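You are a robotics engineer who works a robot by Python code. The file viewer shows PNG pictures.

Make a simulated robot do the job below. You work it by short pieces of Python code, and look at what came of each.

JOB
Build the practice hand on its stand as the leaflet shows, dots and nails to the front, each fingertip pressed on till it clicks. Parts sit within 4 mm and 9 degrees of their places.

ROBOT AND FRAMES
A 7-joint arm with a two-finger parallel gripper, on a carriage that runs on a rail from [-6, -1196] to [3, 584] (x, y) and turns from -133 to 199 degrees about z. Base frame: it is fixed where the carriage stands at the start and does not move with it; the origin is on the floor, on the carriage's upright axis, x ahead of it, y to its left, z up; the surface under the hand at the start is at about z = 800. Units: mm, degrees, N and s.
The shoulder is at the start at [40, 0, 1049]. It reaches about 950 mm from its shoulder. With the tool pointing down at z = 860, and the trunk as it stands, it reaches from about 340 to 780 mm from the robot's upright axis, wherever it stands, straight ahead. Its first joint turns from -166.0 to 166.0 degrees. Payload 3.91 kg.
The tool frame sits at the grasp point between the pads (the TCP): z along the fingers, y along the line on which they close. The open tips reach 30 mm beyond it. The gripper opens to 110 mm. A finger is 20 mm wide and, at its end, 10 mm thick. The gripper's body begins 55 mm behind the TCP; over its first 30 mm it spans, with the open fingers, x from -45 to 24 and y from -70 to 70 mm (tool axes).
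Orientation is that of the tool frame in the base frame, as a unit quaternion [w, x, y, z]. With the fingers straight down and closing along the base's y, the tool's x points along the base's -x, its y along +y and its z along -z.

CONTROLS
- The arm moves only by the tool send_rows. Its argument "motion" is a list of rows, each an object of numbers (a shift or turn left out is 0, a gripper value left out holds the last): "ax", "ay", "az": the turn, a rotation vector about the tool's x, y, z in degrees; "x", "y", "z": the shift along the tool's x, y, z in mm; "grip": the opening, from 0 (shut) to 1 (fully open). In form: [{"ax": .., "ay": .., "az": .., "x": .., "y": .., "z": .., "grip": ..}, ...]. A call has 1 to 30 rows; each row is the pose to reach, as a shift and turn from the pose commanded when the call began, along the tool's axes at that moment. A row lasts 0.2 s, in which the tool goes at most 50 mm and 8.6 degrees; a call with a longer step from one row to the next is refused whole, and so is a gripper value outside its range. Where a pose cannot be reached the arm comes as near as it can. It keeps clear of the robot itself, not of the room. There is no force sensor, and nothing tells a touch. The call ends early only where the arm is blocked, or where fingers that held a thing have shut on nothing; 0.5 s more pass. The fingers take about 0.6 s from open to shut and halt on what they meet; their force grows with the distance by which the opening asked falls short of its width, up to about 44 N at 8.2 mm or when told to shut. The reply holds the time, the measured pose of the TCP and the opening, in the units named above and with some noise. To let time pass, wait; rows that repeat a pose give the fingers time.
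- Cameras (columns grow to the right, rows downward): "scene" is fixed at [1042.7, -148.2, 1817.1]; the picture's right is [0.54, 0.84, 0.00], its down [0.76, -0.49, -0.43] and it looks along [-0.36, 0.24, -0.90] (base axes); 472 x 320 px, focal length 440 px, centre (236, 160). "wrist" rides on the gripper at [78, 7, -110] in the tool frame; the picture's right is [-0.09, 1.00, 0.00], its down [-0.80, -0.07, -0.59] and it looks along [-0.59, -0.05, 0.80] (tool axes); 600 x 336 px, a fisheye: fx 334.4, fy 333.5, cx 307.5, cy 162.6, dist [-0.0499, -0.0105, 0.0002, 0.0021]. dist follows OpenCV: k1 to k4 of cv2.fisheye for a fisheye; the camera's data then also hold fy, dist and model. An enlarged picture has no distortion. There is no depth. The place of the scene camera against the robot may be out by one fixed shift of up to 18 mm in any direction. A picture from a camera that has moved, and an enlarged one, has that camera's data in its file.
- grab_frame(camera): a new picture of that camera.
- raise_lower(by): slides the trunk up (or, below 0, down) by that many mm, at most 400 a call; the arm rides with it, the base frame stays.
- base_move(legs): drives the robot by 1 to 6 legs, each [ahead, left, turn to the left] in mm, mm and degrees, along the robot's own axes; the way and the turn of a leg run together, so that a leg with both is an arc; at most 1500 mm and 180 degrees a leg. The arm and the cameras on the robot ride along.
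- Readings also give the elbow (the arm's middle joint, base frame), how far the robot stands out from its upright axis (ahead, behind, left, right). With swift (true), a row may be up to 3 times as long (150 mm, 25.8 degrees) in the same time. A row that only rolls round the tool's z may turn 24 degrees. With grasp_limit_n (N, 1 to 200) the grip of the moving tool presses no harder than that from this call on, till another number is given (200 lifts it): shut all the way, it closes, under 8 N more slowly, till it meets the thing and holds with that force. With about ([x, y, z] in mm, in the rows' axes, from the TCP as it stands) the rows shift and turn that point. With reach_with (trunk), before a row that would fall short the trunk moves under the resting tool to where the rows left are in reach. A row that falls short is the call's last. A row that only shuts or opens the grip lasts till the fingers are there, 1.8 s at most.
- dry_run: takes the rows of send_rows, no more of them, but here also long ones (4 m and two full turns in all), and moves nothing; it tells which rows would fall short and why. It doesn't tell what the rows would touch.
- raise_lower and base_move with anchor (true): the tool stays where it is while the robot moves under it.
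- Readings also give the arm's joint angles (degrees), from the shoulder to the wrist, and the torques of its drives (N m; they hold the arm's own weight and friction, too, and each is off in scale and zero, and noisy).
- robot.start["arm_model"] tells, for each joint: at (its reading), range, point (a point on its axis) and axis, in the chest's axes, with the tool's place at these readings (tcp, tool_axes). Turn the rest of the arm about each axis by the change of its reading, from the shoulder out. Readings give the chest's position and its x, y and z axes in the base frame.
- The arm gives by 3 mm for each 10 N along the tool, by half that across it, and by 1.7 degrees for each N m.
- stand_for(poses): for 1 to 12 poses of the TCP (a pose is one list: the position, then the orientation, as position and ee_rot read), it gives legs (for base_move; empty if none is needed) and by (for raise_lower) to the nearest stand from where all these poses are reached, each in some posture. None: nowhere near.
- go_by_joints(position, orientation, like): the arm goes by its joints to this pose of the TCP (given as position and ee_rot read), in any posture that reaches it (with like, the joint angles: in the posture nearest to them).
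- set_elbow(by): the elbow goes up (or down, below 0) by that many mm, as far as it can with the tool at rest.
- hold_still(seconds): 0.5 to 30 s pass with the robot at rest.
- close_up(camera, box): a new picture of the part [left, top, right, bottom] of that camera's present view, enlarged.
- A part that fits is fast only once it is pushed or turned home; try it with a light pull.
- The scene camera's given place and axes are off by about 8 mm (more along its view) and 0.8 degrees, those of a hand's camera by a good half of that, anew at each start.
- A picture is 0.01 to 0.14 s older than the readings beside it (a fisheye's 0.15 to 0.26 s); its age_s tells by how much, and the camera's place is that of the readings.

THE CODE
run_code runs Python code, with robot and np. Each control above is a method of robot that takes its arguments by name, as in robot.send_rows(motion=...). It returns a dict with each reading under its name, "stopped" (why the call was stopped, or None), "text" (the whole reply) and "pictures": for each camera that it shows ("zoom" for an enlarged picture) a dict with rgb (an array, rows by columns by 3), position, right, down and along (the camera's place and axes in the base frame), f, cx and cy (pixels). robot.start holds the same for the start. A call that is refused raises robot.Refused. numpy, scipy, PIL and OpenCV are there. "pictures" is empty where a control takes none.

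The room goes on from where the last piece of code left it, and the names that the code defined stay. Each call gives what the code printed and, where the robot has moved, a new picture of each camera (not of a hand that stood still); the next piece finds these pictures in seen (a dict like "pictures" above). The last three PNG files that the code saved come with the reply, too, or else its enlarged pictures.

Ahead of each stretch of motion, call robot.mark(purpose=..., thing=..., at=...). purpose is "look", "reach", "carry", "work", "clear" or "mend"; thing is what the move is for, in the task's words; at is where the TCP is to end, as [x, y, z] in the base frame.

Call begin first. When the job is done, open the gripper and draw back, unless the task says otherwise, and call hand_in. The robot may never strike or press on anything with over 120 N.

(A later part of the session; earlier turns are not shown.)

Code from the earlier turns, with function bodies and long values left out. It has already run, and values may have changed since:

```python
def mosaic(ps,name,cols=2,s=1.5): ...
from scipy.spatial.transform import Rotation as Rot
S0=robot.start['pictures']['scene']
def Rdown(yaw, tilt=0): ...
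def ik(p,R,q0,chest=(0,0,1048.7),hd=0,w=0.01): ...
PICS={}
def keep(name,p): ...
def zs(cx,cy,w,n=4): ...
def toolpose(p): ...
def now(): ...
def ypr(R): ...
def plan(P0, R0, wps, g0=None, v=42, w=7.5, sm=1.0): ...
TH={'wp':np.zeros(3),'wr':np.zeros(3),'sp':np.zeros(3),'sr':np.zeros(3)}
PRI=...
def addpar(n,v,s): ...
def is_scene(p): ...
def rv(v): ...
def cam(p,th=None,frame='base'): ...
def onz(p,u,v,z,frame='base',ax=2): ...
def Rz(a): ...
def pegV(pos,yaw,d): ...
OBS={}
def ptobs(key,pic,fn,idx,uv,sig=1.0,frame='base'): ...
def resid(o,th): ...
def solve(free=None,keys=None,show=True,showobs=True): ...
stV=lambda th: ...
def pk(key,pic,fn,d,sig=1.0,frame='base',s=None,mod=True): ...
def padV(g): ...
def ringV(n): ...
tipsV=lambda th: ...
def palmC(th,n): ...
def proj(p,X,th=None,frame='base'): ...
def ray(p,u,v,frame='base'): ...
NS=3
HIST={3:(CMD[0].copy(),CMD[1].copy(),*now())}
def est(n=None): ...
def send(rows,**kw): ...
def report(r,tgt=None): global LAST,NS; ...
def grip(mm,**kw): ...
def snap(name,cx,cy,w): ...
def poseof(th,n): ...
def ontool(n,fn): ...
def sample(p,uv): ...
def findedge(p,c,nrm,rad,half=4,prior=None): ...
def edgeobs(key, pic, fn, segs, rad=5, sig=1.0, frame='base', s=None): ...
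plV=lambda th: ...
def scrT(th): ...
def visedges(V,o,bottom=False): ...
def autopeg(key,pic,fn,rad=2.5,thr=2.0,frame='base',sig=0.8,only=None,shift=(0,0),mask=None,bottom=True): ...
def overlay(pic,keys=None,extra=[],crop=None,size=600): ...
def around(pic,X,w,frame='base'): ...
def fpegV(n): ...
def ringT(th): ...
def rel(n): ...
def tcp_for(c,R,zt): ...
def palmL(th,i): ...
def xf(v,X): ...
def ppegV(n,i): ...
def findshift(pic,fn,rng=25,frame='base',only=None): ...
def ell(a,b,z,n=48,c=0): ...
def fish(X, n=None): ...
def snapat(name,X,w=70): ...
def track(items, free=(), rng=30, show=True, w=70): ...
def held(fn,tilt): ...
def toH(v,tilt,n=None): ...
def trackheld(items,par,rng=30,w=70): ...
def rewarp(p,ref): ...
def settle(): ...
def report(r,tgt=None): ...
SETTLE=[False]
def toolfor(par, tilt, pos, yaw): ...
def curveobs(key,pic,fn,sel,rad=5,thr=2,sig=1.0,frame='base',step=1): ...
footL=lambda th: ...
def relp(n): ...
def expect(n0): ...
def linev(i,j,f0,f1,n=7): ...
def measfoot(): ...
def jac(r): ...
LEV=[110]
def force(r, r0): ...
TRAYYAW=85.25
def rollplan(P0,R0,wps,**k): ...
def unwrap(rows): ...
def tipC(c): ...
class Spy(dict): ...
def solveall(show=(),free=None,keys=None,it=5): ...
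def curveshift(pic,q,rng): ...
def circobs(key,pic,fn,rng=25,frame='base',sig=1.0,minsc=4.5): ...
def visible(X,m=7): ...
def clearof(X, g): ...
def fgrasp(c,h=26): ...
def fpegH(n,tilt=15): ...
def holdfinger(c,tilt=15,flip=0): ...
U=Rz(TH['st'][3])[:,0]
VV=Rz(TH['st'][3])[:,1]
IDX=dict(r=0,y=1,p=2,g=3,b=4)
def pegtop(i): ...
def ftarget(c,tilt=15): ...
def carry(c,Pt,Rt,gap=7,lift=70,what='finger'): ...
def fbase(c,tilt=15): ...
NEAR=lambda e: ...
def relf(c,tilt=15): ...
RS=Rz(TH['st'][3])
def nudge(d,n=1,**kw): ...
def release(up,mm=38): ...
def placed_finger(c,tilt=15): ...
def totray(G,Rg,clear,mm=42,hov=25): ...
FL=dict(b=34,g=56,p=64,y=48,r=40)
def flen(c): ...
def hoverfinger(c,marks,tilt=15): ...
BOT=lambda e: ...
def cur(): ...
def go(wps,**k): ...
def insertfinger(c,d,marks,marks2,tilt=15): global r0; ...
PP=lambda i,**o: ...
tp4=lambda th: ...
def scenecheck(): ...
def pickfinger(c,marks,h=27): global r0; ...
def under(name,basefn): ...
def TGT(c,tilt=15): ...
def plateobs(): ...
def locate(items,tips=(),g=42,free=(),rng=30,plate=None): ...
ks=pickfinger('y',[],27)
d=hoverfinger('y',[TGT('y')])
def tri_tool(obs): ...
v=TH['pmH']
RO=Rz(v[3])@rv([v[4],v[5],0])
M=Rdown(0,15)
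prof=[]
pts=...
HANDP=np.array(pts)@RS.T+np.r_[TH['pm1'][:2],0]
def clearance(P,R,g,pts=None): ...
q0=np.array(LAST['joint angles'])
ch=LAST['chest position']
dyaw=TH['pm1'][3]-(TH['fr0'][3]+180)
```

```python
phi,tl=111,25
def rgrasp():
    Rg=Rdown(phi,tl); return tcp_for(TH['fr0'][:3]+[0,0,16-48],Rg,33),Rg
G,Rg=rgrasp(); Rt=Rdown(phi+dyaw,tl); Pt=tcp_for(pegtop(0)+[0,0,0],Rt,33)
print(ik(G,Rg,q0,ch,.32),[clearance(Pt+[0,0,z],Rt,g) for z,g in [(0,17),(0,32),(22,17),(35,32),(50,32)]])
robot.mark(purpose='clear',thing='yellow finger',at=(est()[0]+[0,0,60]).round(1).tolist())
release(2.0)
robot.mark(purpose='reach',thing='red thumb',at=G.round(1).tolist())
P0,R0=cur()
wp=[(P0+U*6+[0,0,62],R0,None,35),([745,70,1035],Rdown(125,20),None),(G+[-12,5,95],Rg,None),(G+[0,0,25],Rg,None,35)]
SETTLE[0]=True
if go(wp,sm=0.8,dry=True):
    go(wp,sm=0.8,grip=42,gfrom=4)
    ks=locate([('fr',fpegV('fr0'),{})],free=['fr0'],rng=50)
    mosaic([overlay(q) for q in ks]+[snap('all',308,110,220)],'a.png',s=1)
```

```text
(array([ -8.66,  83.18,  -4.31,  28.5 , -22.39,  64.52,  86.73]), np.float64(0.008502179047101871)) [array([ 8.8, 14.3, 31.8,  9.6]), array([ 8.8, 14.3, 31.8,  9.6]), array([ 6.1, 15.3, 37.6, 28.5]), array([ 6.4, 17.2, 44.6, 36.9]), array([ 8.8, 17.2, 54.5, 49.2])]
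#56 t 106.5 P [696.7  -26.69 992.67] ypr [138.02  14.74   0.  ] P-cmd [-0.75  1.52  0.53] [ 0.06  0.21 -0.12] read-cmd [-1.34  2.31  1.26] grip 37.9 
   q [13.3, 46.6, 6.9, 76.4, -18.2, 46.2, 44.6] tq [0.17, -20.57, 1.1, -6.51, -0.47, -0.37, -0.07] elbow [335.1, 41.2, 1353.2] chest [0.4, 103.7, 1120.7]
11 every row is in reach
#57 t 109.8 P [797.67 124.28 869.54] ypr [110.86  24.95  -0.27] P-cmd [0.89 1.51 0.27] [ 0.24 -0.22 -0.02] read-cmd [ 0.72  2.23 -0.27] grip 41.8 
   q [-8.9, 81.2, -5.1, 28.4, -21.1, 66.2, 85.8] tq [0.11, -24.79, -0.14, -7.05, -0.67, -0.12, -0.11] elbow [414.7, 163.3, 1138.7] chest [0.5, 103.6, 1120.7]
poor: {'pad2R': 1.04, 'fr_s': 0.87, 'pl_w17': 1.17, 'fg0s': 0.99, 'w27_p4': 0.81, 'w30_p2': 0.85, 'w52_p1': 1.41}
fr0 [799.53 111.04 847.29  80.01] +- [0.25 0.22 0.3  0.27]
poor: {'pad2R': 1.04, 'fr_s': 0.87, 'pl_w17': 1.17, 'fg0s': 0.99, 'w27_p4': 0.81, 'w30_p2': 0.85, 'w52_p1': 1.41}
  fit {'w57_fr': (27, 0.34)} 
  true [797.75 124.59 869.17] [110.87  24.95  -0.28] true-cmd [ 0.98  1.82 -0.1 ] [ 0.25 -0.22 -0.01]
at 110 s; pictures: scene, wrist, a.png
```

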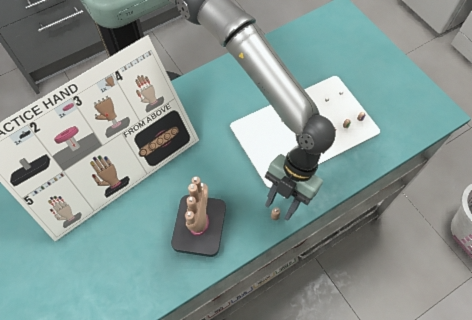

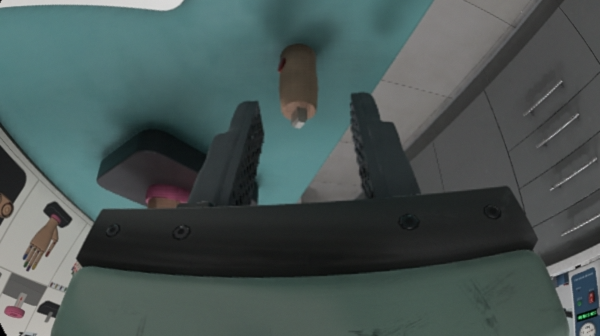

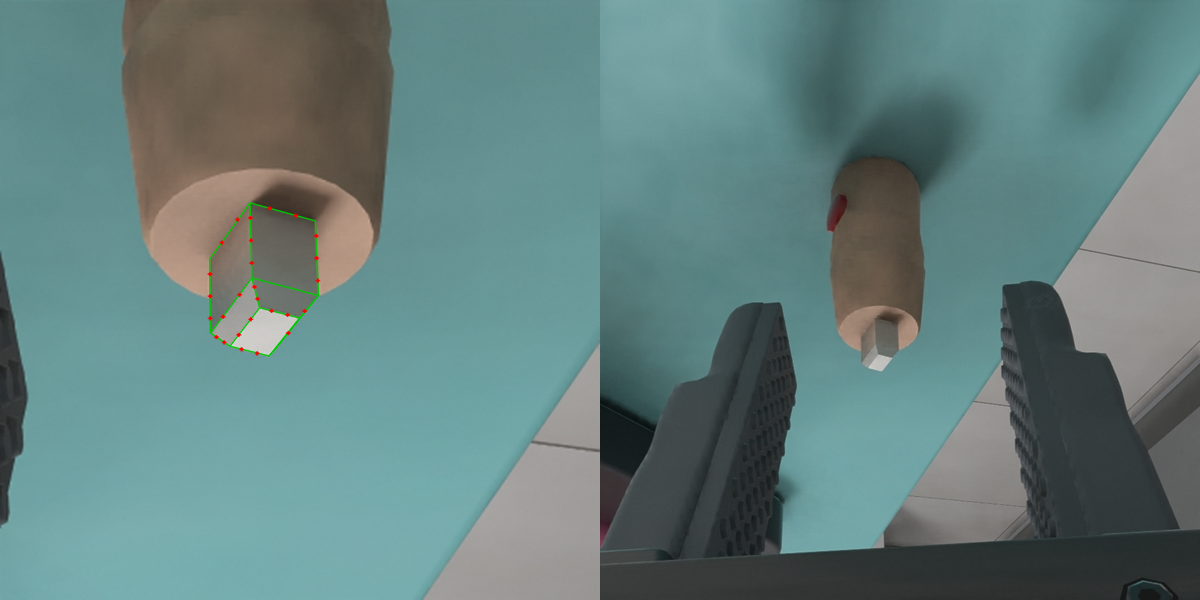

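```python
G,Rg=rgrasp(); SETTLE[0]=True
go([(G+[0.3,0.2,0],Rg,None)],v=15,sm=0.5,grip=32)
locate([('fr',fpegV('fr0'),{})],rng=50); P,R=est(); print('off target (tool axes)',R.T@(P-G))
assert abs((R.T@(P-G))[1])<2.5
SETTLE[0]=False; r=grip(0,grasp_limit_n=30); expect(NS-1)
TH['e%d'%NS][:3]=P-HIST[NS][2]
ks=holdfinger('r',25,180)
k='w%d_held'%NS; snap('held',306,105,100)
mosaic([overlay(ks[0]),overlay(k,extra=[proj(PICS[k],fbase('r',25)(TH),None,'tool')])],'a.png',s=1.1)
```

```text
#58 t 111.2 P [792.59 122.69 847.01] ypr [110.73  25.21   0.03] P-cmd [-1.27  0.28  1.71] [-0.11 -0.03 -0.15] read-cmd [-2.76  1.79  1.7 ] grip 31.7 
   q [-9.1, 82.2, -5.6, 30.1, -21.3, 63.9, 86.9] tq [0.0, -24.81, -0.23, -6.85, -0.68, -0.08, -0.1] elbow [413.9, 162.4, 1132.2] chest [0.4, 103.6, 1120.7]
  fit {'w58_fr': (33, 0.17)} 
  true [793.06 123.83 846.19] [110.74  25.21   0.02] true-cmd [-0.8   1.43  0.9 ] [-0.1  -0.04 -0.14]
off target (tool axes) [-0.14 -1.45 -1.03]
#59 t 112.2 P [792.59 122.7  846.99] ypr [110.73  25.21   0.02] P-cmd [-1.27  0.29  1.7 ] [-0.1  -0.03 -0.15] read-cmd [-2.66  1.79  1.7 ] grip 18.4 
   q [-9.1, 82.2, -5.6, 30.1, -21.3, 63.9, 86.9] tq [0.16, -24.81, -0.49, -6.96, -0.66, -0.1, -0.08] elbow [413.9, 162.4, 1132.2] chest [0.5, 103.6, 1120.7]
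expected [-14.26  -1.52   1.05 149.27  -0.09   0.19]
frH [-14.18  -0.11   1.04 149.46  -0.3   -0.08] +- [0.24 0.03 0.13 0.32 0.3  0.34]
{'w59_h': 0.19}
at 112 s; pictures: scene, wrist, a.png
```

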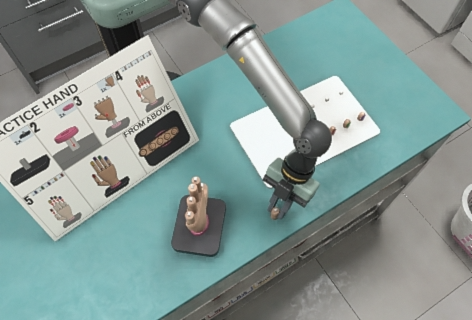

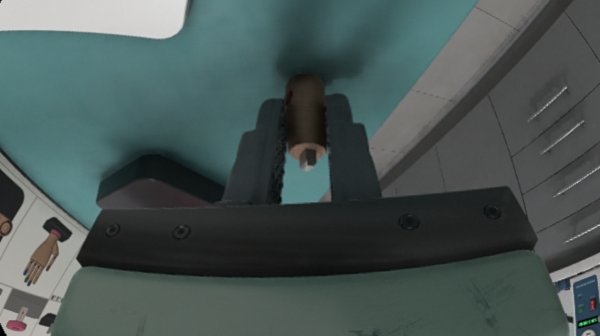

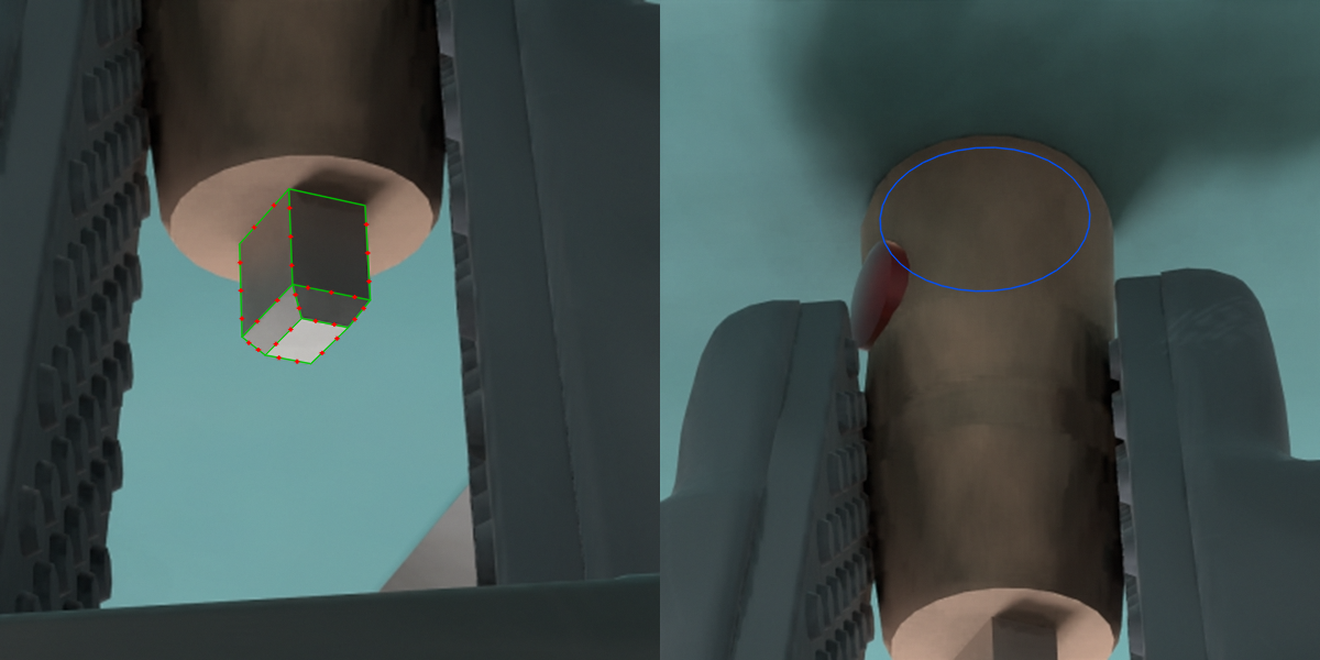

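```python
addpar('fbrr',[10],[1])
def fbase(c,tilt=15):
    L=flen(c); k='fbrr' if c=='r' else 'fbr'; return held(lambda th:xf(th['f%sH'%c],ell(th[k][0],th[k][0],-8-L,36)@Rz(180-round(th['f%sH'%c][3]/10)*10).T),tilt)
curveobs('w59_held','w59_held',fbase('r',25),lambda i,c:10<=i<26,rad=5,frame='tool',sig=2); solve(['frH','fbrr'],['w59_held','w59_h']); OBS.pop('w59_held'); OBS.pop('w59_h')
PRI['fbrr']=(TH['fbrr'].copy(),np.array([.15]))
Pt,Rt=ftarget('r',25); print(Pt,ypr(Rt),clearance(Pt+[0,0,6],Rt,18.4),clearance(Pt-[0,0,16],Rt,18.4))
robot.mark(purpose='carry',thing='red thumb',at=(Pt-[0,0,16]).round(1).tolist())
P0,R0=cur()
wp=[(P0+[-3,0,35],R0,None,25),([700,75,965],Rdown(150,25),None),(Pt+U*25+[0,0,18],Rt,None),(Pt+U*1+[0,0,7],Rt,None,15)]
SETTLE[0]=True; go(wp,sm=0.8)
trackheld([('h',fpegH('frH',25),{})],'frH',rng=20,w=60)
a=snap('all',308,130,260); TH['e%d'%NS]*=0
mosaic([overlay('w%d_all'%NS,extra=[proj(a,plV(TH))[[0,1,2,3,0]]]),snap('held',306,95,90)],'a.png',s=1.2)
```

```text
frH [-14.15  -0.11   1.06 149.48  -0.23   0.  ] +- [0.23 0.02 0.12 0.31 0.16 0.23]
fbrr [9.72] +- [0.13]
{'w59_held': 0.22, 'w59_h': 0.21}
[662.77  -8.56 950.02] [169.26  25.12  -0.2 ] [ 6.8 15.9 38.5 29.3] [ 9.2 14.6 32.3 10.7]
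#60 t 115.5 P [659.93  -7.21 955.36] ypr [169.07  25.19   0.06] P-cmd [-2.58  1.65 -0.95] [-0.17  0.   -0.07] read-cmd [-2.5   0.86 -1.11] grip 18.4 
   q [22.5, 41.4, 16.6, 97.8, -33.4, 19.2, 28.4] tq [0.12, -18.26, 2.26, -5.91, -0.36, -0.53, -0.07] elbow [302.8, 8.6, 1381.0] chest [-0.2, 103.8, 1118.8]
frH [-14.09  -0.11   1.02 149.4   -0.26  -0.05] +- [0.23 0.03 0.12 0.31 0.29 0.33]
{'w60_h': 0.2}
at 116 s; pictures: scene, wrist, a.png
```

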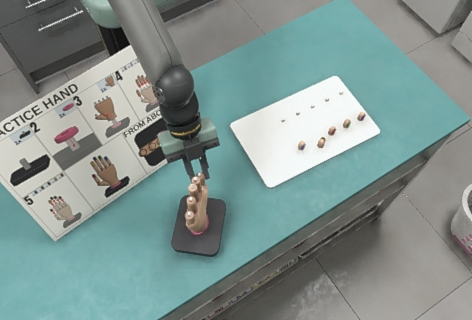

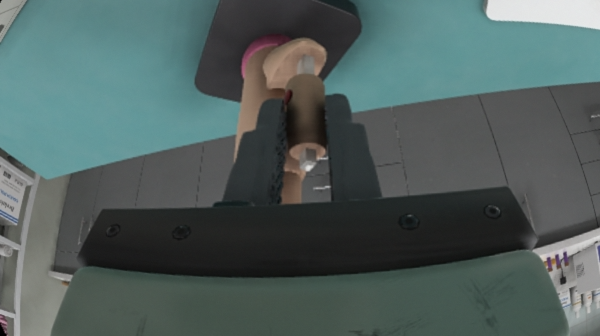

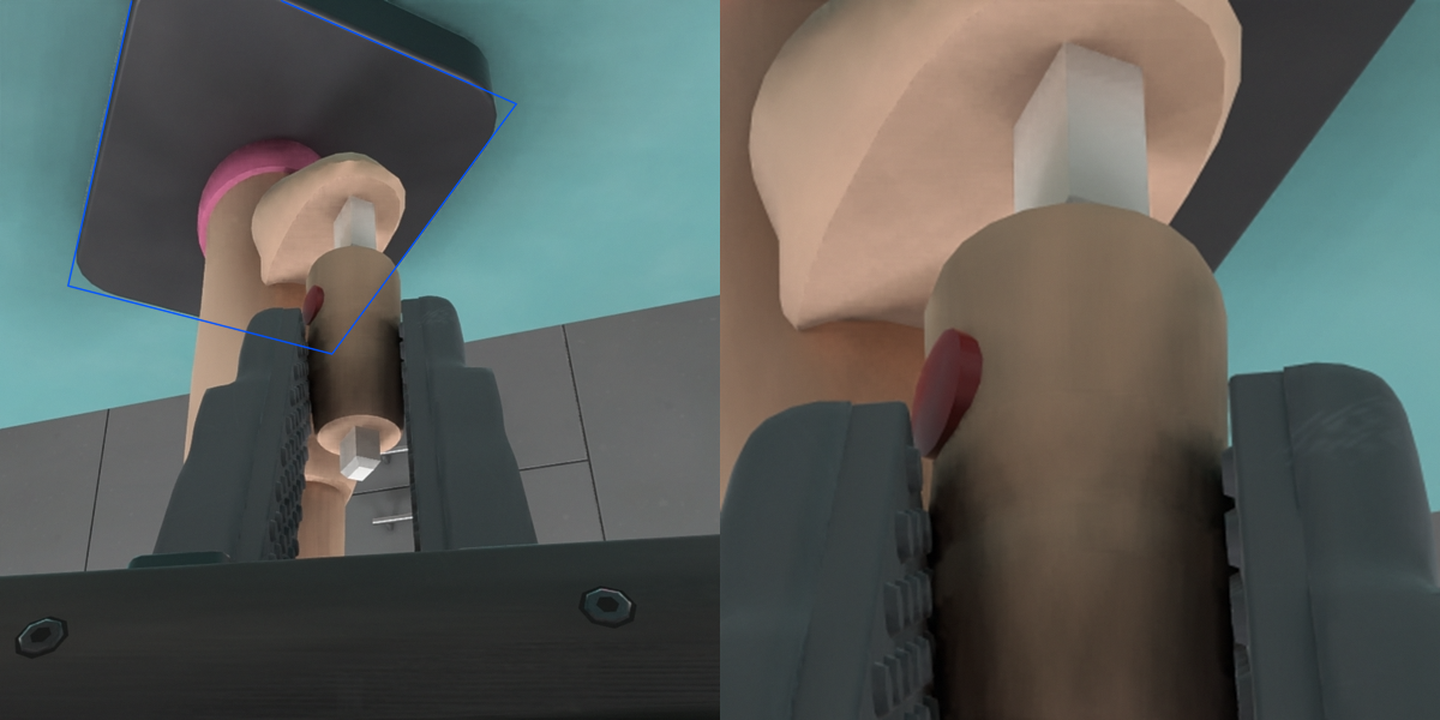

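```python
PSEG={'pl':(262,[(0,1,.4,.85),(1,2,.17,.25)]),'pr':(350,[(3,2,.4,.85),(2,1,.17,.25)])}; PSEG0=dict(PSEG)
def plateobs():
    n=NS; ks=[]
    for nm,(cx,segs) in PSEG.items():
        snap(nm,cx,60,120); k='w%d_%s'%(n,nm)
        for j,(a,b,f0,f1) in enumerate(segs):
            if curveobs(k+str(j),k,linev(a,b,f0,f1,10 if f1-f0>.15 else 4),lambda i,c:1,rad=20,thr=12,sig=1.5): ks.append(k+str(j))
            else: OBS.pop(k+str(j))
    return ks
PSEG={'pl':(230,[(0,1,.65,.85),(1,2,.17,.38)]),'pr':(345,[(3,2,.17,.42)])}
T0=PP(0,only=lambda e:e[1]>=8,mask=under('p0',fbase('r',25)))
ks=locate([T0],free=['pm1']); relf('r',25)
k='w%d_held'%NS; curveobs(k,k,fbase('r',25),lambda i,c:10<=i<26,rad=5,frame='tool',sig=3); solveall(['frH','fbrr']); d=relf('r',25)
c=proj(S0,pegtop(0)+[0,0,30]); keep('s%d'%NS,zs(c[0],c[1],45,3)); s=PICS['s%d'%NS]
mosaic([overlay(q,size=450) for q in ks]+[overlay(k,extra=[proj(PICS[k],fbase('r',25)(TH),None,'tool')],size=450),overlay('s%d'%NS,extra=[proj(s,ontool(NS,fpegH('frH',25))(TH))[[4,5,6,7,4]],proj(s,fpegV('fy1')(TH))[[4,5,6,7,4]]],size=450,crop=(110,30,250))],'b.png',cols=3,s=1)
```

```text
poor: {'pad2R': 1.05, 'fr_s': 0.87, 'pl_w17': 1.17, 'fg0s': 0.99, 'w30_p2': 0.85, 'w52_p1': 1.42}
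pm1 [724.73 -53.27 963.17 318.72   0.04   0.  ] +- [0.22 0.23 0.26 0.08 0.07 0.08]
poor: {'pad2R': 1.05, 'fr_s': 0.87, 'pl_w17': 1.17, 'fg0s': 0.99, 'w30_p2': 0.85, 'w52_p1': 1.42}
  fit {'w60_pl0': (9, 0.12), 'w60_pl1': (9, 0.11), 'w60_pr0': (9, 0.05), 'w60_p0': (11, 0.23)} 
  true [660.78  -8.39 955.36] [169.12  25.22   0.04] true-cmd [-1.72  0.47 -0.95] [-0.15 -0.04 -0.01]
base - peg top (stand axes) [1.34 1.43 5.26]
frH [-14.05  -0.1    1.03 149.41  -0.25   0.04] +- [0.24 0.08 0.13 0.32 0.17 0.23]
fbrr [9.7] +- [0.11]
poor: {'pad2R': 1.05, 'fr_s': 0.87, 'pl_w17': 1.17, 'fg0s': 0.99, 'w30_p2': 0.85, 'w52_p1': 1.42}
base - peg top (stand axes) [1.46 1.45 5.27]
at 116 s; pictures: b.png
```

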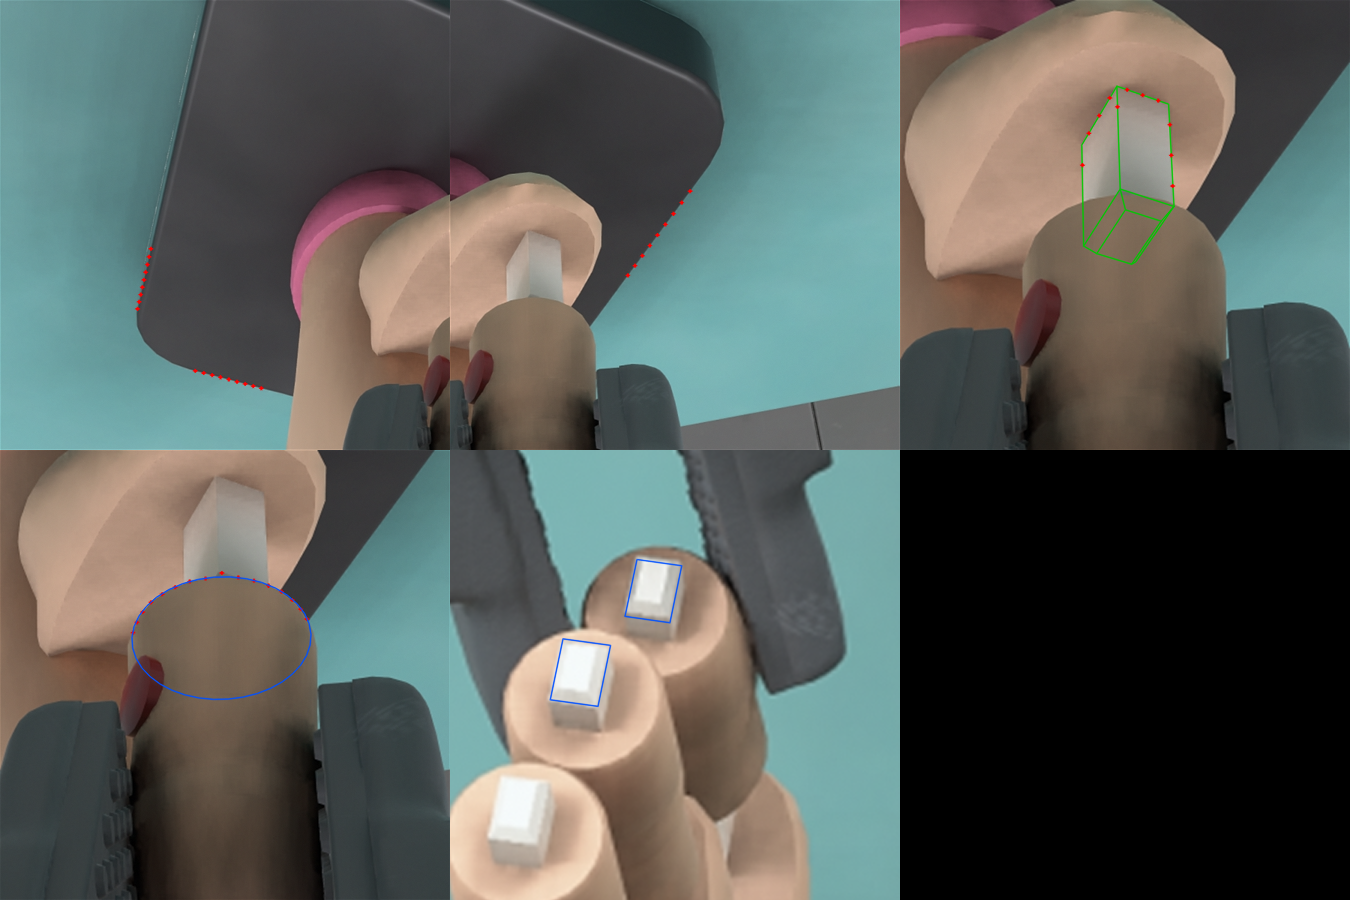

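```python
insertfinger('r',d,[T0],[],25)
```

```text
#61 t 116.5 P [662.37  -7.39 953.28] ypr [169.06  25.24   0.12] P-cmd [-1.87  1.34  0.04] [-0.23 -0.04 -0.07] read-cmd [-3.45  0.24  0.16] grip 18.4 
   q [22.3, 41.7, 16.4, 97.6, -33.5, 19.2, 28.6] tq [0.08, -18.35, 1.96, -6.0, -0.43, -0.5, -0.08] elbow [307.5, 8.5, 1377.4] chest [-0.2, 103.8, 1118.8]
  fit {'w61_pl0': (9, 0.05), 'w61_pl1': (9, 0.1), 'w61_pr0': (9, 0.12), 'w61_p0': (10, 0.17)} 
  true [662.29  -8.04 953.25] [169.07  25.25   0.06] true-cmd [-1.96  0.7   0.01] [-0.17 -0.06 -0.06]
base - peg top (stand axes) [0.52 0.2  3.17]
#62 t 117.5 P [663.75  -7.78 945.2 ] ypr [169.08  25.01   0.  ] P-cmd [-0.95  1.06 -0.37] [-0.08  0.16 -0.06] read-cmd [-1.39  1.14 -0.17] grip 18.4 
   q [21.9, 42.8, 15.9, 97.1, -33.6, 18.7, 28.7] tq [0.01, -18.09, 1.84, -6.79, -0.54, -0.94, -0.02] elbow [308.0, 10.6, 1374.3] chest [-0.4, 103.8, 1118.9]
F [-2.35 -1.41 -1.33]
#63 t 118.2 P [664.03  -7.57 934.29] ypr [169.11  25.35   0.07] P-cmd [-0.65  1.23  2.72] [-0.21 -0.15 -0.03] read-cmd [-1.08  1.8   2.43] grip 18.4 
   q [21.1, 43.8, 14.7, 97.2, -34.0, 17.1, 29.3] tq [0.63, -16.19, 0.62, -5.77, -0.6, -0.49, -0.06] elbow [312.8, 9.1, 1370.0] chest [-0.6, 104.1, 1118.9]
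F [-3.01 -0.35 -4.45]
frH [-14.21  -0.1    1.05 149.13  -0.48   0.18] +- [0.23 0.03 0.12 0.32 0.3  0.33]
{'w63_h': 0.28}
  fit {'w63_pl0': (9, 0.08), 'w63_pl1': (9, 0.03), 'w63_pr0': (9, 0.06)} 
  true [663.46  -7.74 933.63] [169.11  25.33   0.08] true-cmd [-1.22  1.06  2.06] [-0.2  -0.13 -0.03]
base - peg top (stand axes) [ -0.24  -0.71 -16.41]
at 119 s; pictures: scene, wrist, a.png
```

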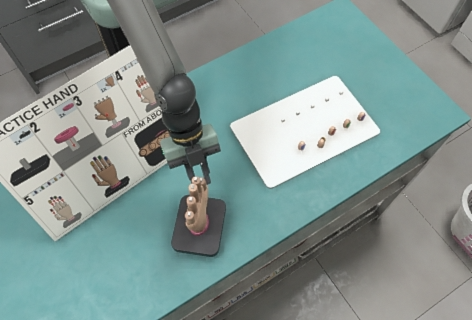

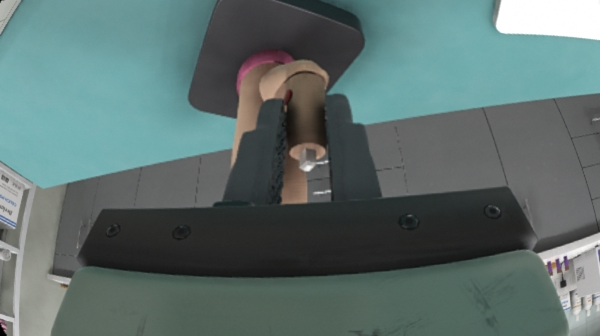

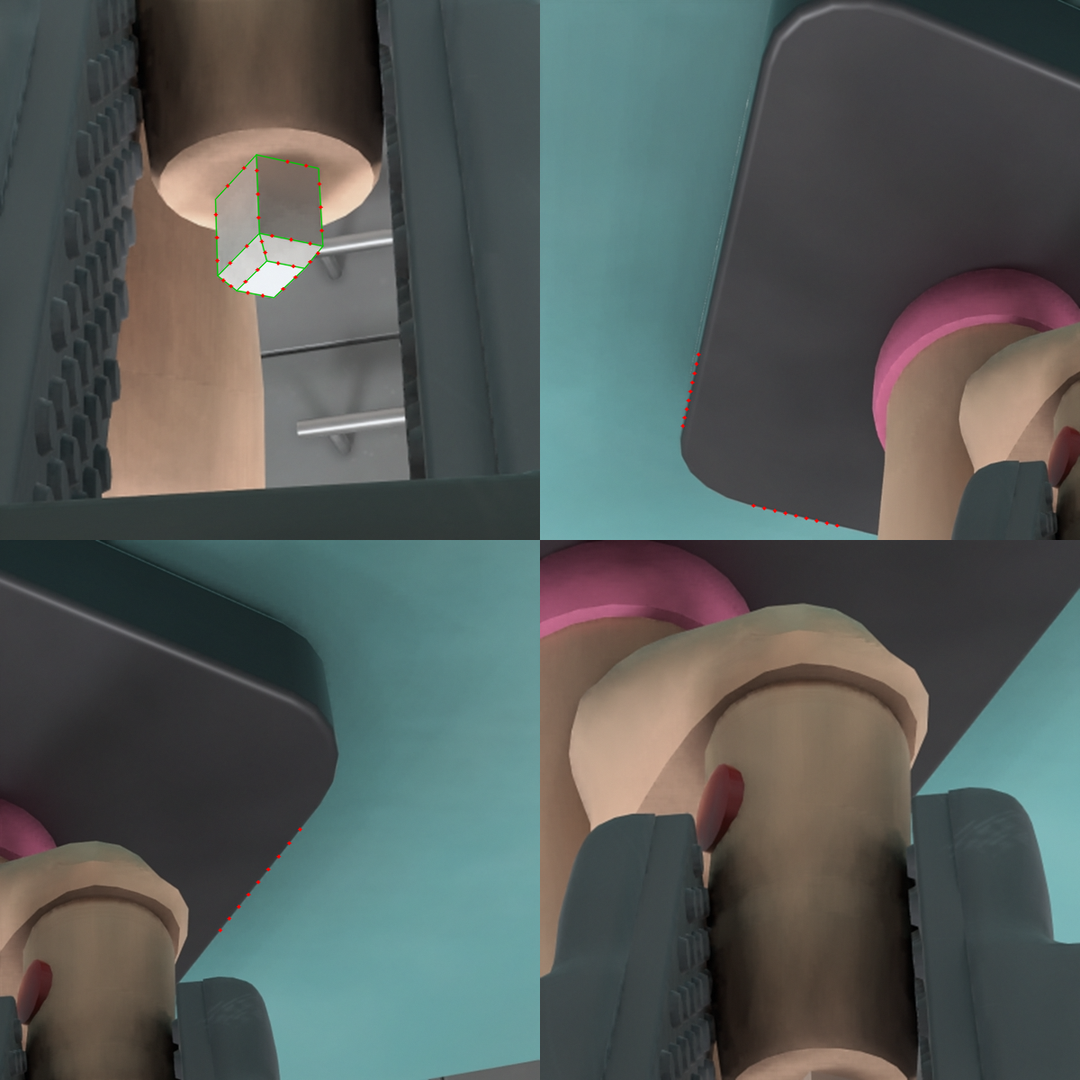

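```python
def rz_of(pic,c,u,v):
    o,d=ray(PICS[pic],u,v); A=TH['t'+c]; t=(A-o[:2])@d[:2]/(d[:2]@d[:2]); X=o+t*d; return np.round([np.linalg.norm(X[:2]-A),X[2]-TH['tipz'][0]],1)
print([rz_of('w24_tr','r',(a-720)/1.2,b/1.2) for a,b in [(1325,255),(1300,330),(1268,412),(1240,443),(1212,472),(1110,155),(1075,215)]])
placed_finger('r',25); PSEG=dict(PSEG0)
robot.mark(purpose='clear',thing='red thumb',at=(est()[0]+U*20+[0,0,40]).round(1).tolist())
release(2.0,32)
TH_=26
def tgrasp(c,tilt=15,yaw=None,h=16.5,zt=20):
    R=Rdown(TRAYYAW+180 if yaw is None else yaw,tilt); return tcp_for(np.r_[TH['t'+c],TH['tipz']-TH_+h],R,zt),R
G,Rg=tgrasp('b')
robot.mark(purpose='reach',thing='blue fingertip',at=G.round(1).tolist())
P0,R0=cur()
wp=[(P0+Rz(169)[:,0]*22+[0,0,42],R0,None,25),(G+[-8,-25,85],Rg,None),(G+[0,0,25],Rg,None,35)]
SETTLE[0]=True; go(wp,sm=0.8,grip=40,gfrom=4)
ks=locate([],tips='byrgp',g=40)
mosaic([overlay(q,size=450) for q in ks]+[scenecheck()],'a.png',cols=3,s=1)
```

```text
[array([  8.2, -28.6]), array([  8.5, -19.3]), array([ 8.6, -9.5]), array([ 7.6, -5.4]), array([ 6.7, -1.7]), array([  8.4, -28. ]), array([  8.6, -20.1])]
top of r [677.43 -10.33 934.76] above palm 39.58867736072534
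#64 t 119.4 P [663.66  -8.56 933.73] ypr [169.1   25.27  -0.02] P-cmd [-1.02  0.25  0.16] [-0.1  -0.1  -0.03] read-cmd [-0.08 -0.49  1.03] grip 32.3 
   q [21.0, 43.8, 14.6, 97.3, -34.1, 16.9, 29.3] tq [-0.12, -18.62, 1.63, -5.7, -0.4, -0.6, 0.0] elbow [313.5, 12.2, 1367.2] chest [-0.2, 103.8, 1118.8]
#65 t 123.9 P [686.18 265.47 869.11] ypr [265.26  15.14   0.14] P-cmd [-1.8   1.3   1.12] [ 0.23 -0.13  0.13] read-cmd [-1.78  1.63 -0.68] grip 40.3 
   q [16.7, 73.0, 52.2, 69.2, -44.1, 53.6, -53.0] tq [-0.06, -21.63, 6.44, -4.08, -0.17, -0.17, -0.07] elbow [404.7, 28.8, 1210.4] chest [-0.7, 103.3, 1119.4]
  fit {'w65_tb': (24, 0.72), 'w65_ty': (24, 0.16)} 
  true [686.56 265.69 867.99] [265.29  15.12   0.14] true-cmd [-1.42  1.52  0.01] [ 0.21 -0.13  0.16]
at 124 s; pictures: scene, wrist, a.png
```

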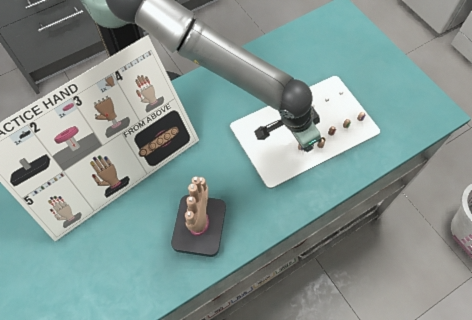

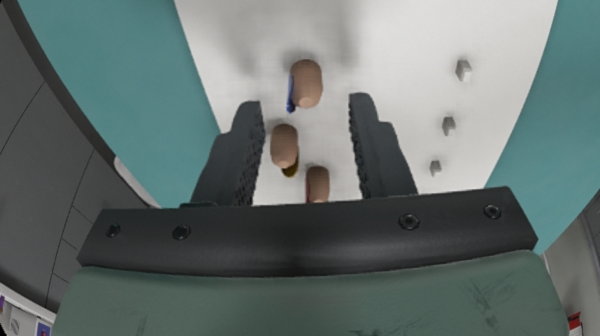

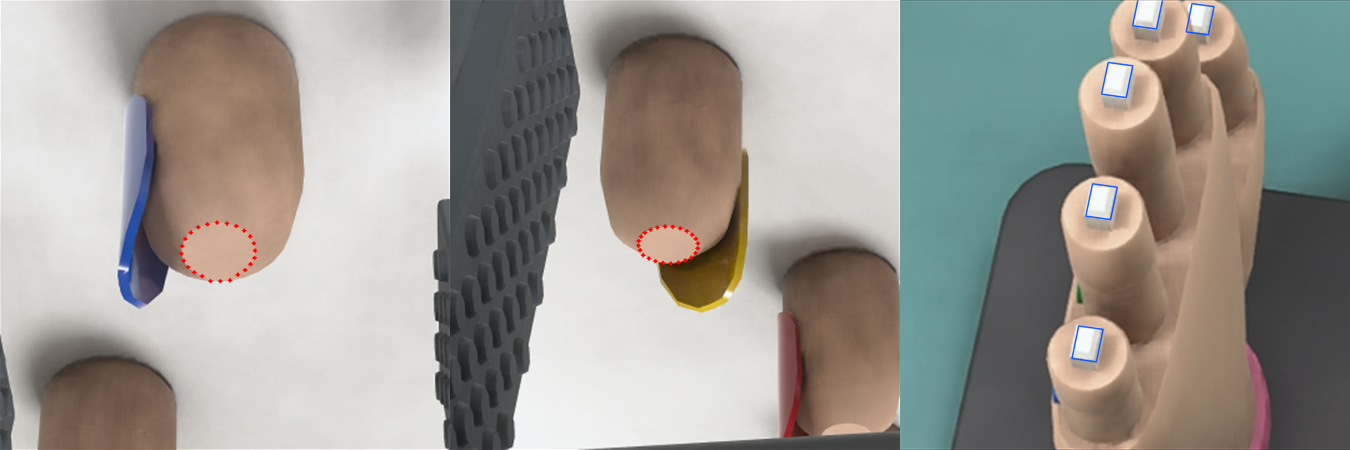

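```python
def fitfingers(cs):
    ks=[]
    for c in cs:
        n='f%s1'%c; cc=proj(S0,TH[n][:3]); k='s%d_%s'%(NS,c); keep(k,zs(cc[0],cc[1],40,3))
        PRI[n]=(np.r_[pegtop(IDX[c])+[0,0,FL[c]-8],TH['pm1'][3]],np.array([.5,.5,.1,1.5]))
        for q in [q for q,o in OBS.items() if o.get('owner')==n]: OBS.pop(q)
        for it in range(2): autopeg(k,k,fpegV(n),shift=findshift(k,fpegV(n),8 if it==0 else 1),rad=2); solve([n],[k],False,False)
        OBS[k]['owner']=n; print(c,RS.T@(TH[n][:3]-PRI[n][0][:3]),round(TH[n][3]-TH['pm1'][3],1)); ks.append(k)
    return ks
kf=fitfingers('bgpyr')
addpar('tq',[815,8],[2,2])
TQ=[TH['fy0'][:2],TH['fg0'][:2],TH['fb0'][:2],(TH['fb0'][:2]+TH['fp0'][:2])/2,TH['fp0'][:2]]
for i,v in enumerate(TQ): addpar('q%d'%i,v,[.3,.3])
def tqV(i): return lambda th:pegV(np.r_[th['q%d'%i],th['tq'][0]],85.3,np.r_[th['ppd'][:4],th['tq'][1]])
kq=[]
for i in range(3): k='w%d_q%d'%(NS,i); snapat('q%d'%i,tqV(i)(TH).mean(0)); kq.append(k)
for it in range(3):
    for i,k in enumerate(kq): autopeg(k,k,tqV(i),shift=findshift(k,tqV(i),20 if it==0 else 2),rad=4 if it<2 else 2.5)
    solve(['tq','q0','q1','q2'],kq,it==2,it==2)
addpar('tbr',[8.2,26],[.5,.5])
def tipB(c): return lambda th:ell(th['tbr'][0],th['tbr'][0],-th['tbr'][1],36)@Rz(85.3).T+np.r_[th['t'+c],th['tipz']]
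curveobs('w65_tbb','w65_tb',tipB('b'),lambda i,c:12<=i<24,rad=6,sig=2)
OBS['trayz']=dict(kind='fn',fn=lambda th:np.array([th['tq'][0]-th['tq'][1]-(th['tipz'][0]-th['tbr'][1])])/.05)
solveall(['tq','tbr','tipz','tab','e65'])
mosaic([overlay(k,size=400,crop=around(k,fpegV('f%s1'%k[-1])(TH),90)) for k in kf]+[overlay(k,size=400,crop=(200,200,200)) for k in kq[:2]]+[overlay('w65_tb',size=400)],'a.png',cols=4,s=.9)
```

```text
b [0.37 0.75 0.01] -0.1
g [-0.07  0.06 -0.  ] -0.1
p [0.23 0.38 0.01] -0.5
y [-0.08 -0.32 -0.  ] -0.6
r [-0.05 -0.45 -0.  ] 0.7
tq [817.03   8.  ] +- [0.13 2.  ]
q0 [596.76 277.75] +- [0.07 0.11]
q1 [600.44 323.62] +- [0.07 0.15]
q2 [604.03 369.61] +- [0.06 0.19]
{'w65_q0': 0.43, 'w65_q1': 0.42, 'w65_q2': 0.49}
tq [817.04   9.49] +- [0.37 0.46]
tbr [ 8.64 26.18] +- [0.17 0.31]
tipz [833.73] +- [0.27]
tab [799.45] +- [0.29]
e65 [ 0.44  0.17 -1.06 -0.02  0.   -0.01] +- [0.19 0.27 0.33 0.08 0.09 0.07]
poor: {'pad2R': 1.06, 'fr_s': 0.86, 'pl_w17': 1.17, 'fg0s': 0.99, 'w30_p2': 0.85, 'w52_p1': 1.42}
at 124 s; pictures: a.png
```

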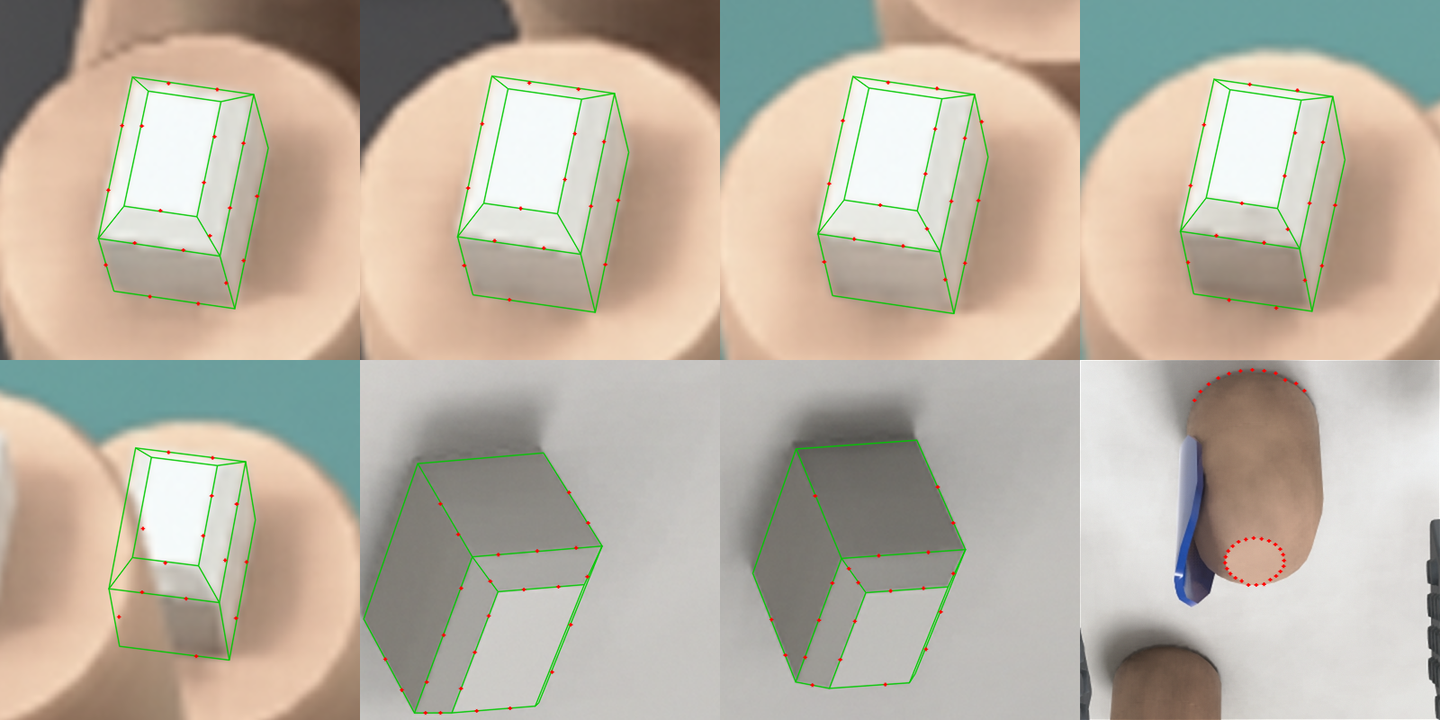

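```python
OBS.pop('w65_tbb'); OBS.pop('s65_r'); TH['tq'][1]=10; PRI['tq']=(np.array([817,10.]),np.array([2,.3]))
for i,k in enumerate(kq): autopeg(k,k,tqV(i))
solveall(['tq','tbr','tipz'])
def qmarks(g=18):
    return [('q%d'%i,tqV(i),{}) for i in range(5) if clearof(tqV(i)(TH)[:4].mean(0),g) and clearof(tqV(i)(TH)[8:].mean(0),g)]
G,Rg=tgrasp('b',h=16); SETTLE[0]=False
go([(G,Rg,None)],v=15,sm=0.5); r0=LAST
r=grip(0,grasp_limit_n=42); LEV[0]=25; print('F',force(r,r0))
ks=locate(qmarks(),tips='yrgp',g=18); print('off target',est()[0]-G)
k='w%d_held'%NS; a=snap('held',306,118,80)
mosaic([overlay(k,extra=[proj(a,tipC('b')(TH)),proj(a,tipB('b')(TH))],size=900)],'a.png',cols=1,s=1)
```

```text
tq [817.28  10.09] +- [0.35 0.07]
tbr [ 8.2  26.51] +- [0.5  0.28]
tipz [833.71] +- [0.27]
poor: {'pad2R': 1.07, 'fr_s': 0.86, 'pl_w17': 1.17, 'fg0s': 1.0, 'w30_p2': 0.85, 'w52_p1': 1.42}
#66 t 125.0 P [685.62 264.42 844.07] ypr [265.2   15.12   0.16] P-cmd [-1.98  0.46  1.2 ] [ 0.2  -0.15  0.07] read-cmd [-0.4   0.54  1.23] grip 40.3 
   q [16.1, 75.1, 51.0, 68.4, -44.7, 52.0, -53.6] tq [-0.29, -21.0, 6.17, -4.36, -0.16, -0.1, -0.1] elbow [405.1, 30.7, 1194.8] chest [-0.7, 103.3, 1119.4]
#67 t 125.5 P [685.62 264.41 843.96] ypr [265.2   15.11   0.17] P-cmd [-1.98  0.45  1.09] [ 0.2  -0.16  0.07] read-cmd [-0.4   0.64  1.13] grip 15.8 
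   q [16.1, 75.1, 51.0, 68.4, -44.7, 52.0, -53.6] tq [-0.18, -21.53, 6.35, -4.18, -0.18, -0.18, -0.11] elbow [405.1, 30.7, 1194.8] chest [-0.7, 103.3, 1119.4]
F [-0.65 -0.28  1.09]
  fit {'w67_q0': (26, 0.25), 'w67_q1': (28, 0.51)} 
  true [686.86 264.47 843.69] [265.12  15.11   0.12] true-cmd [-0.74  0.51  0.81] [ 0.2  -0.11 -0.01]
off target [ 0.61 -1.02  0.66]
at 126 s; pictures: scene, wrist, a.png
```

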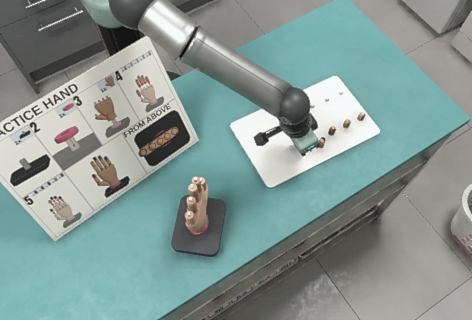

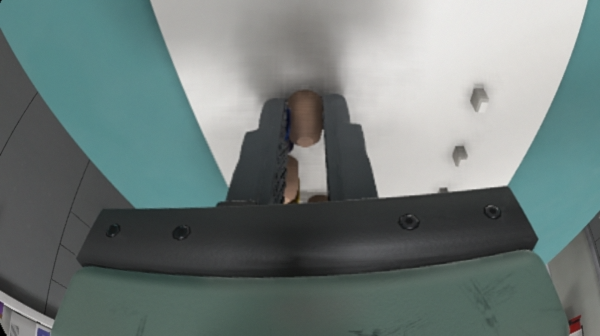

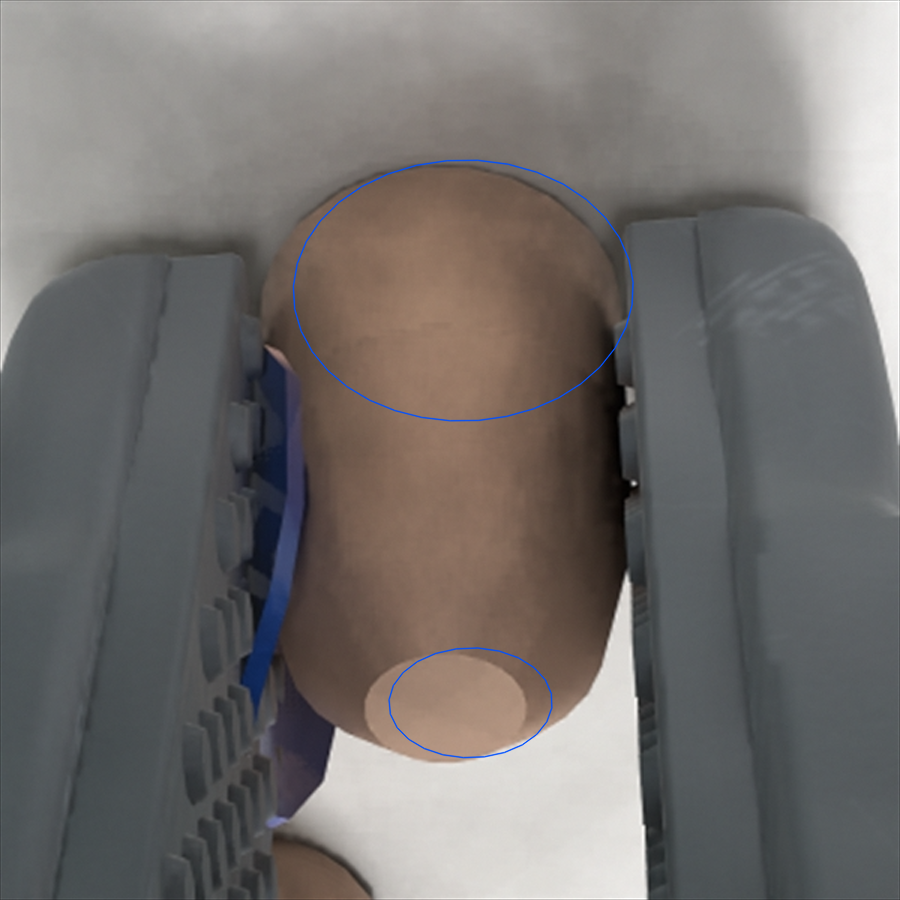

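```python
TH['tbr'][1]=26.5; PRI['tbr']=(np.array([8.3,26.5]),np.array([.3,.01])); OBS.pop('trayz'); TH_=26.5
def ttop(c,tilt): return held(lambda th:xf(th['t%sH'%c],ell(th['tipr'][0],th['tipr'][0],0,24)),tilt)
def tbase(c,tilt): return held(lambda th:xf(th['t%sH'%c],ell(th['tbr'][0],th['tbr'][0],-26.5,36)@Rz(180-round(th['t%sH'%c][3]/10)*10).T),tilt)
def fittip(c,tilt,free=()):
    k='w%d_held'%NS; snap('held',306,118,84)
    for q in [q for q,o in OBS.items() if o.get('owner')=='t%sH'%c]: OBS.pop(q)
    assert circobs(k+'t',k,ttop(c,tilt),rng=40,frame='tool',minsc=2); solve(['t%sH'%c],[k+'t'],False,False)
    for rad in (8,3):
        curveobs(k+'b',k,tbase(c,tilt),lambda i,c:11<=i<25,rad=rad,frame='tool',sig=1.5)
        solve(['t%sH'%c]+list(free),[k+'t',k+'b'],rad==3,rad==3)
    for q in 'tb': OBS[k+q]['owner']='t%sH'%c
    return overlay(k,extra=[proj(PICS[k],f(c,tilt)(TH),None,'tool') for f in (ttop,tbase)],size=450)
def holdtip(c,tilt=15,yaw=TRAYYAW,free=()):
    h=toH(np.r_[TH['t'+c],TH['tipz'],yaw],tilt); h[3]%=360; addpar('t%sH'%c,h,[.5,1.5,.15,.01,.7,.7 if not free else .2]); print('expected',h)
    return fittip(c,tilt,free)
o1=holdtip('b',free=['tbr']); PRI['tbr']=(TH['tbr'].copy(),np.array([.08,.01])); PRI['tbH'][1][5]=.7
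def ttarget(c,tilt=15): v=TH['f%s1'%c]; return toolfor('t%sH'%c,tilt,v[:3]+[0,0,26.5],TH['pm1'][3])
def relt(c,tilt=15):
    P,R=est(); b=P+R@tbase(c,tilt)(TH)[:-1].mean(0); d=RS.T@(b-TH['f%s1'%c][:3]); print('tip base - peg top (stand axes)',d); return d
def carrytip(c,Pt,Rt,over,gap=7):
    # comes in from the hand's back, above the neighbours
    P0,R0=cur(); y0=ypr(R0)[0]; y1=ypr(Rt)[0]
    A=P0+[0,0,45]; B=Pt+[0,0,over]; C=B-VV*55+[0,0,4]; M=(A+C)/2; M[2]=A[2]*.3+C[2]*.7
    wp=[(P0+[0,0,14],R0,None,14),(A,R0,None),(M,Rdown((y0+y1)/2,ypr(Rt)[1]),None),(C,Rt,None),(B,Rt,None,35),(Pt+[0,0,gap],Rt,None,18)]
    SETTLE[0]=True; go(wp,sm=0.8)
Pt,Rt=ttarget('b'); print(Pt,ypr(Rt))
robot.mark(purpose='carry',thing='blue fingertip',at=(Pt-[0,0,8]).round(1).tolist())
carrytip('b',Pt,Rt,40)
o2=fittip('b',15)
mosaic([o1,o2,overlay(keep('tmp',snap('all',308,110,220)) and 'tmp',size=450)],'a.png',cols=3,s=1)
```

```text
expected [ -6.12  -0.73  -9.99 180.13   0.12   0.11]
tbH [ -6.36   0.4   -9.96 180.13  -0.03   0.13] +- [0.15 0.02 0.13 0.01 0.15 0.17]
tbr [ 8.4 26.5] +- [0.07 0.01]
{'w67_heldt': 0.36, 'w67_heldb': 0.77}
[ 745.48  -71.81 1025.62] [138.58  15.13  -0.03]
#68 t 131.0 P [ 744.3   -71.42 1033.53] ypr [138.53  15.27   0.06] P-cmd [-1.16  0.69  1.12] [-0.06 -0.03  0.08] read-cmd [-1.45  2.11  1.49] grip 15.8 
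   q [23.0, 54.7, 23.5, 57.0, -31.2, 60.4, 44.0] tq [-0.1, -22.03, 2.74, -6.97, -0.5, -0.3, -0.09] elbow [353.9, -10.0, 1310.5] chest [0.6, 103.3, 1119.0]
tbH [ -6.43   0.03 -10.07 180.13   0.02  -0.42] +- [0.14 0.02 0.13 0.01 0.14 0.17]
{'w68_heldt': 0.42, 'w68_heldb': 0.56}
at 131 s; pictures: scene, wrist, a.png
```

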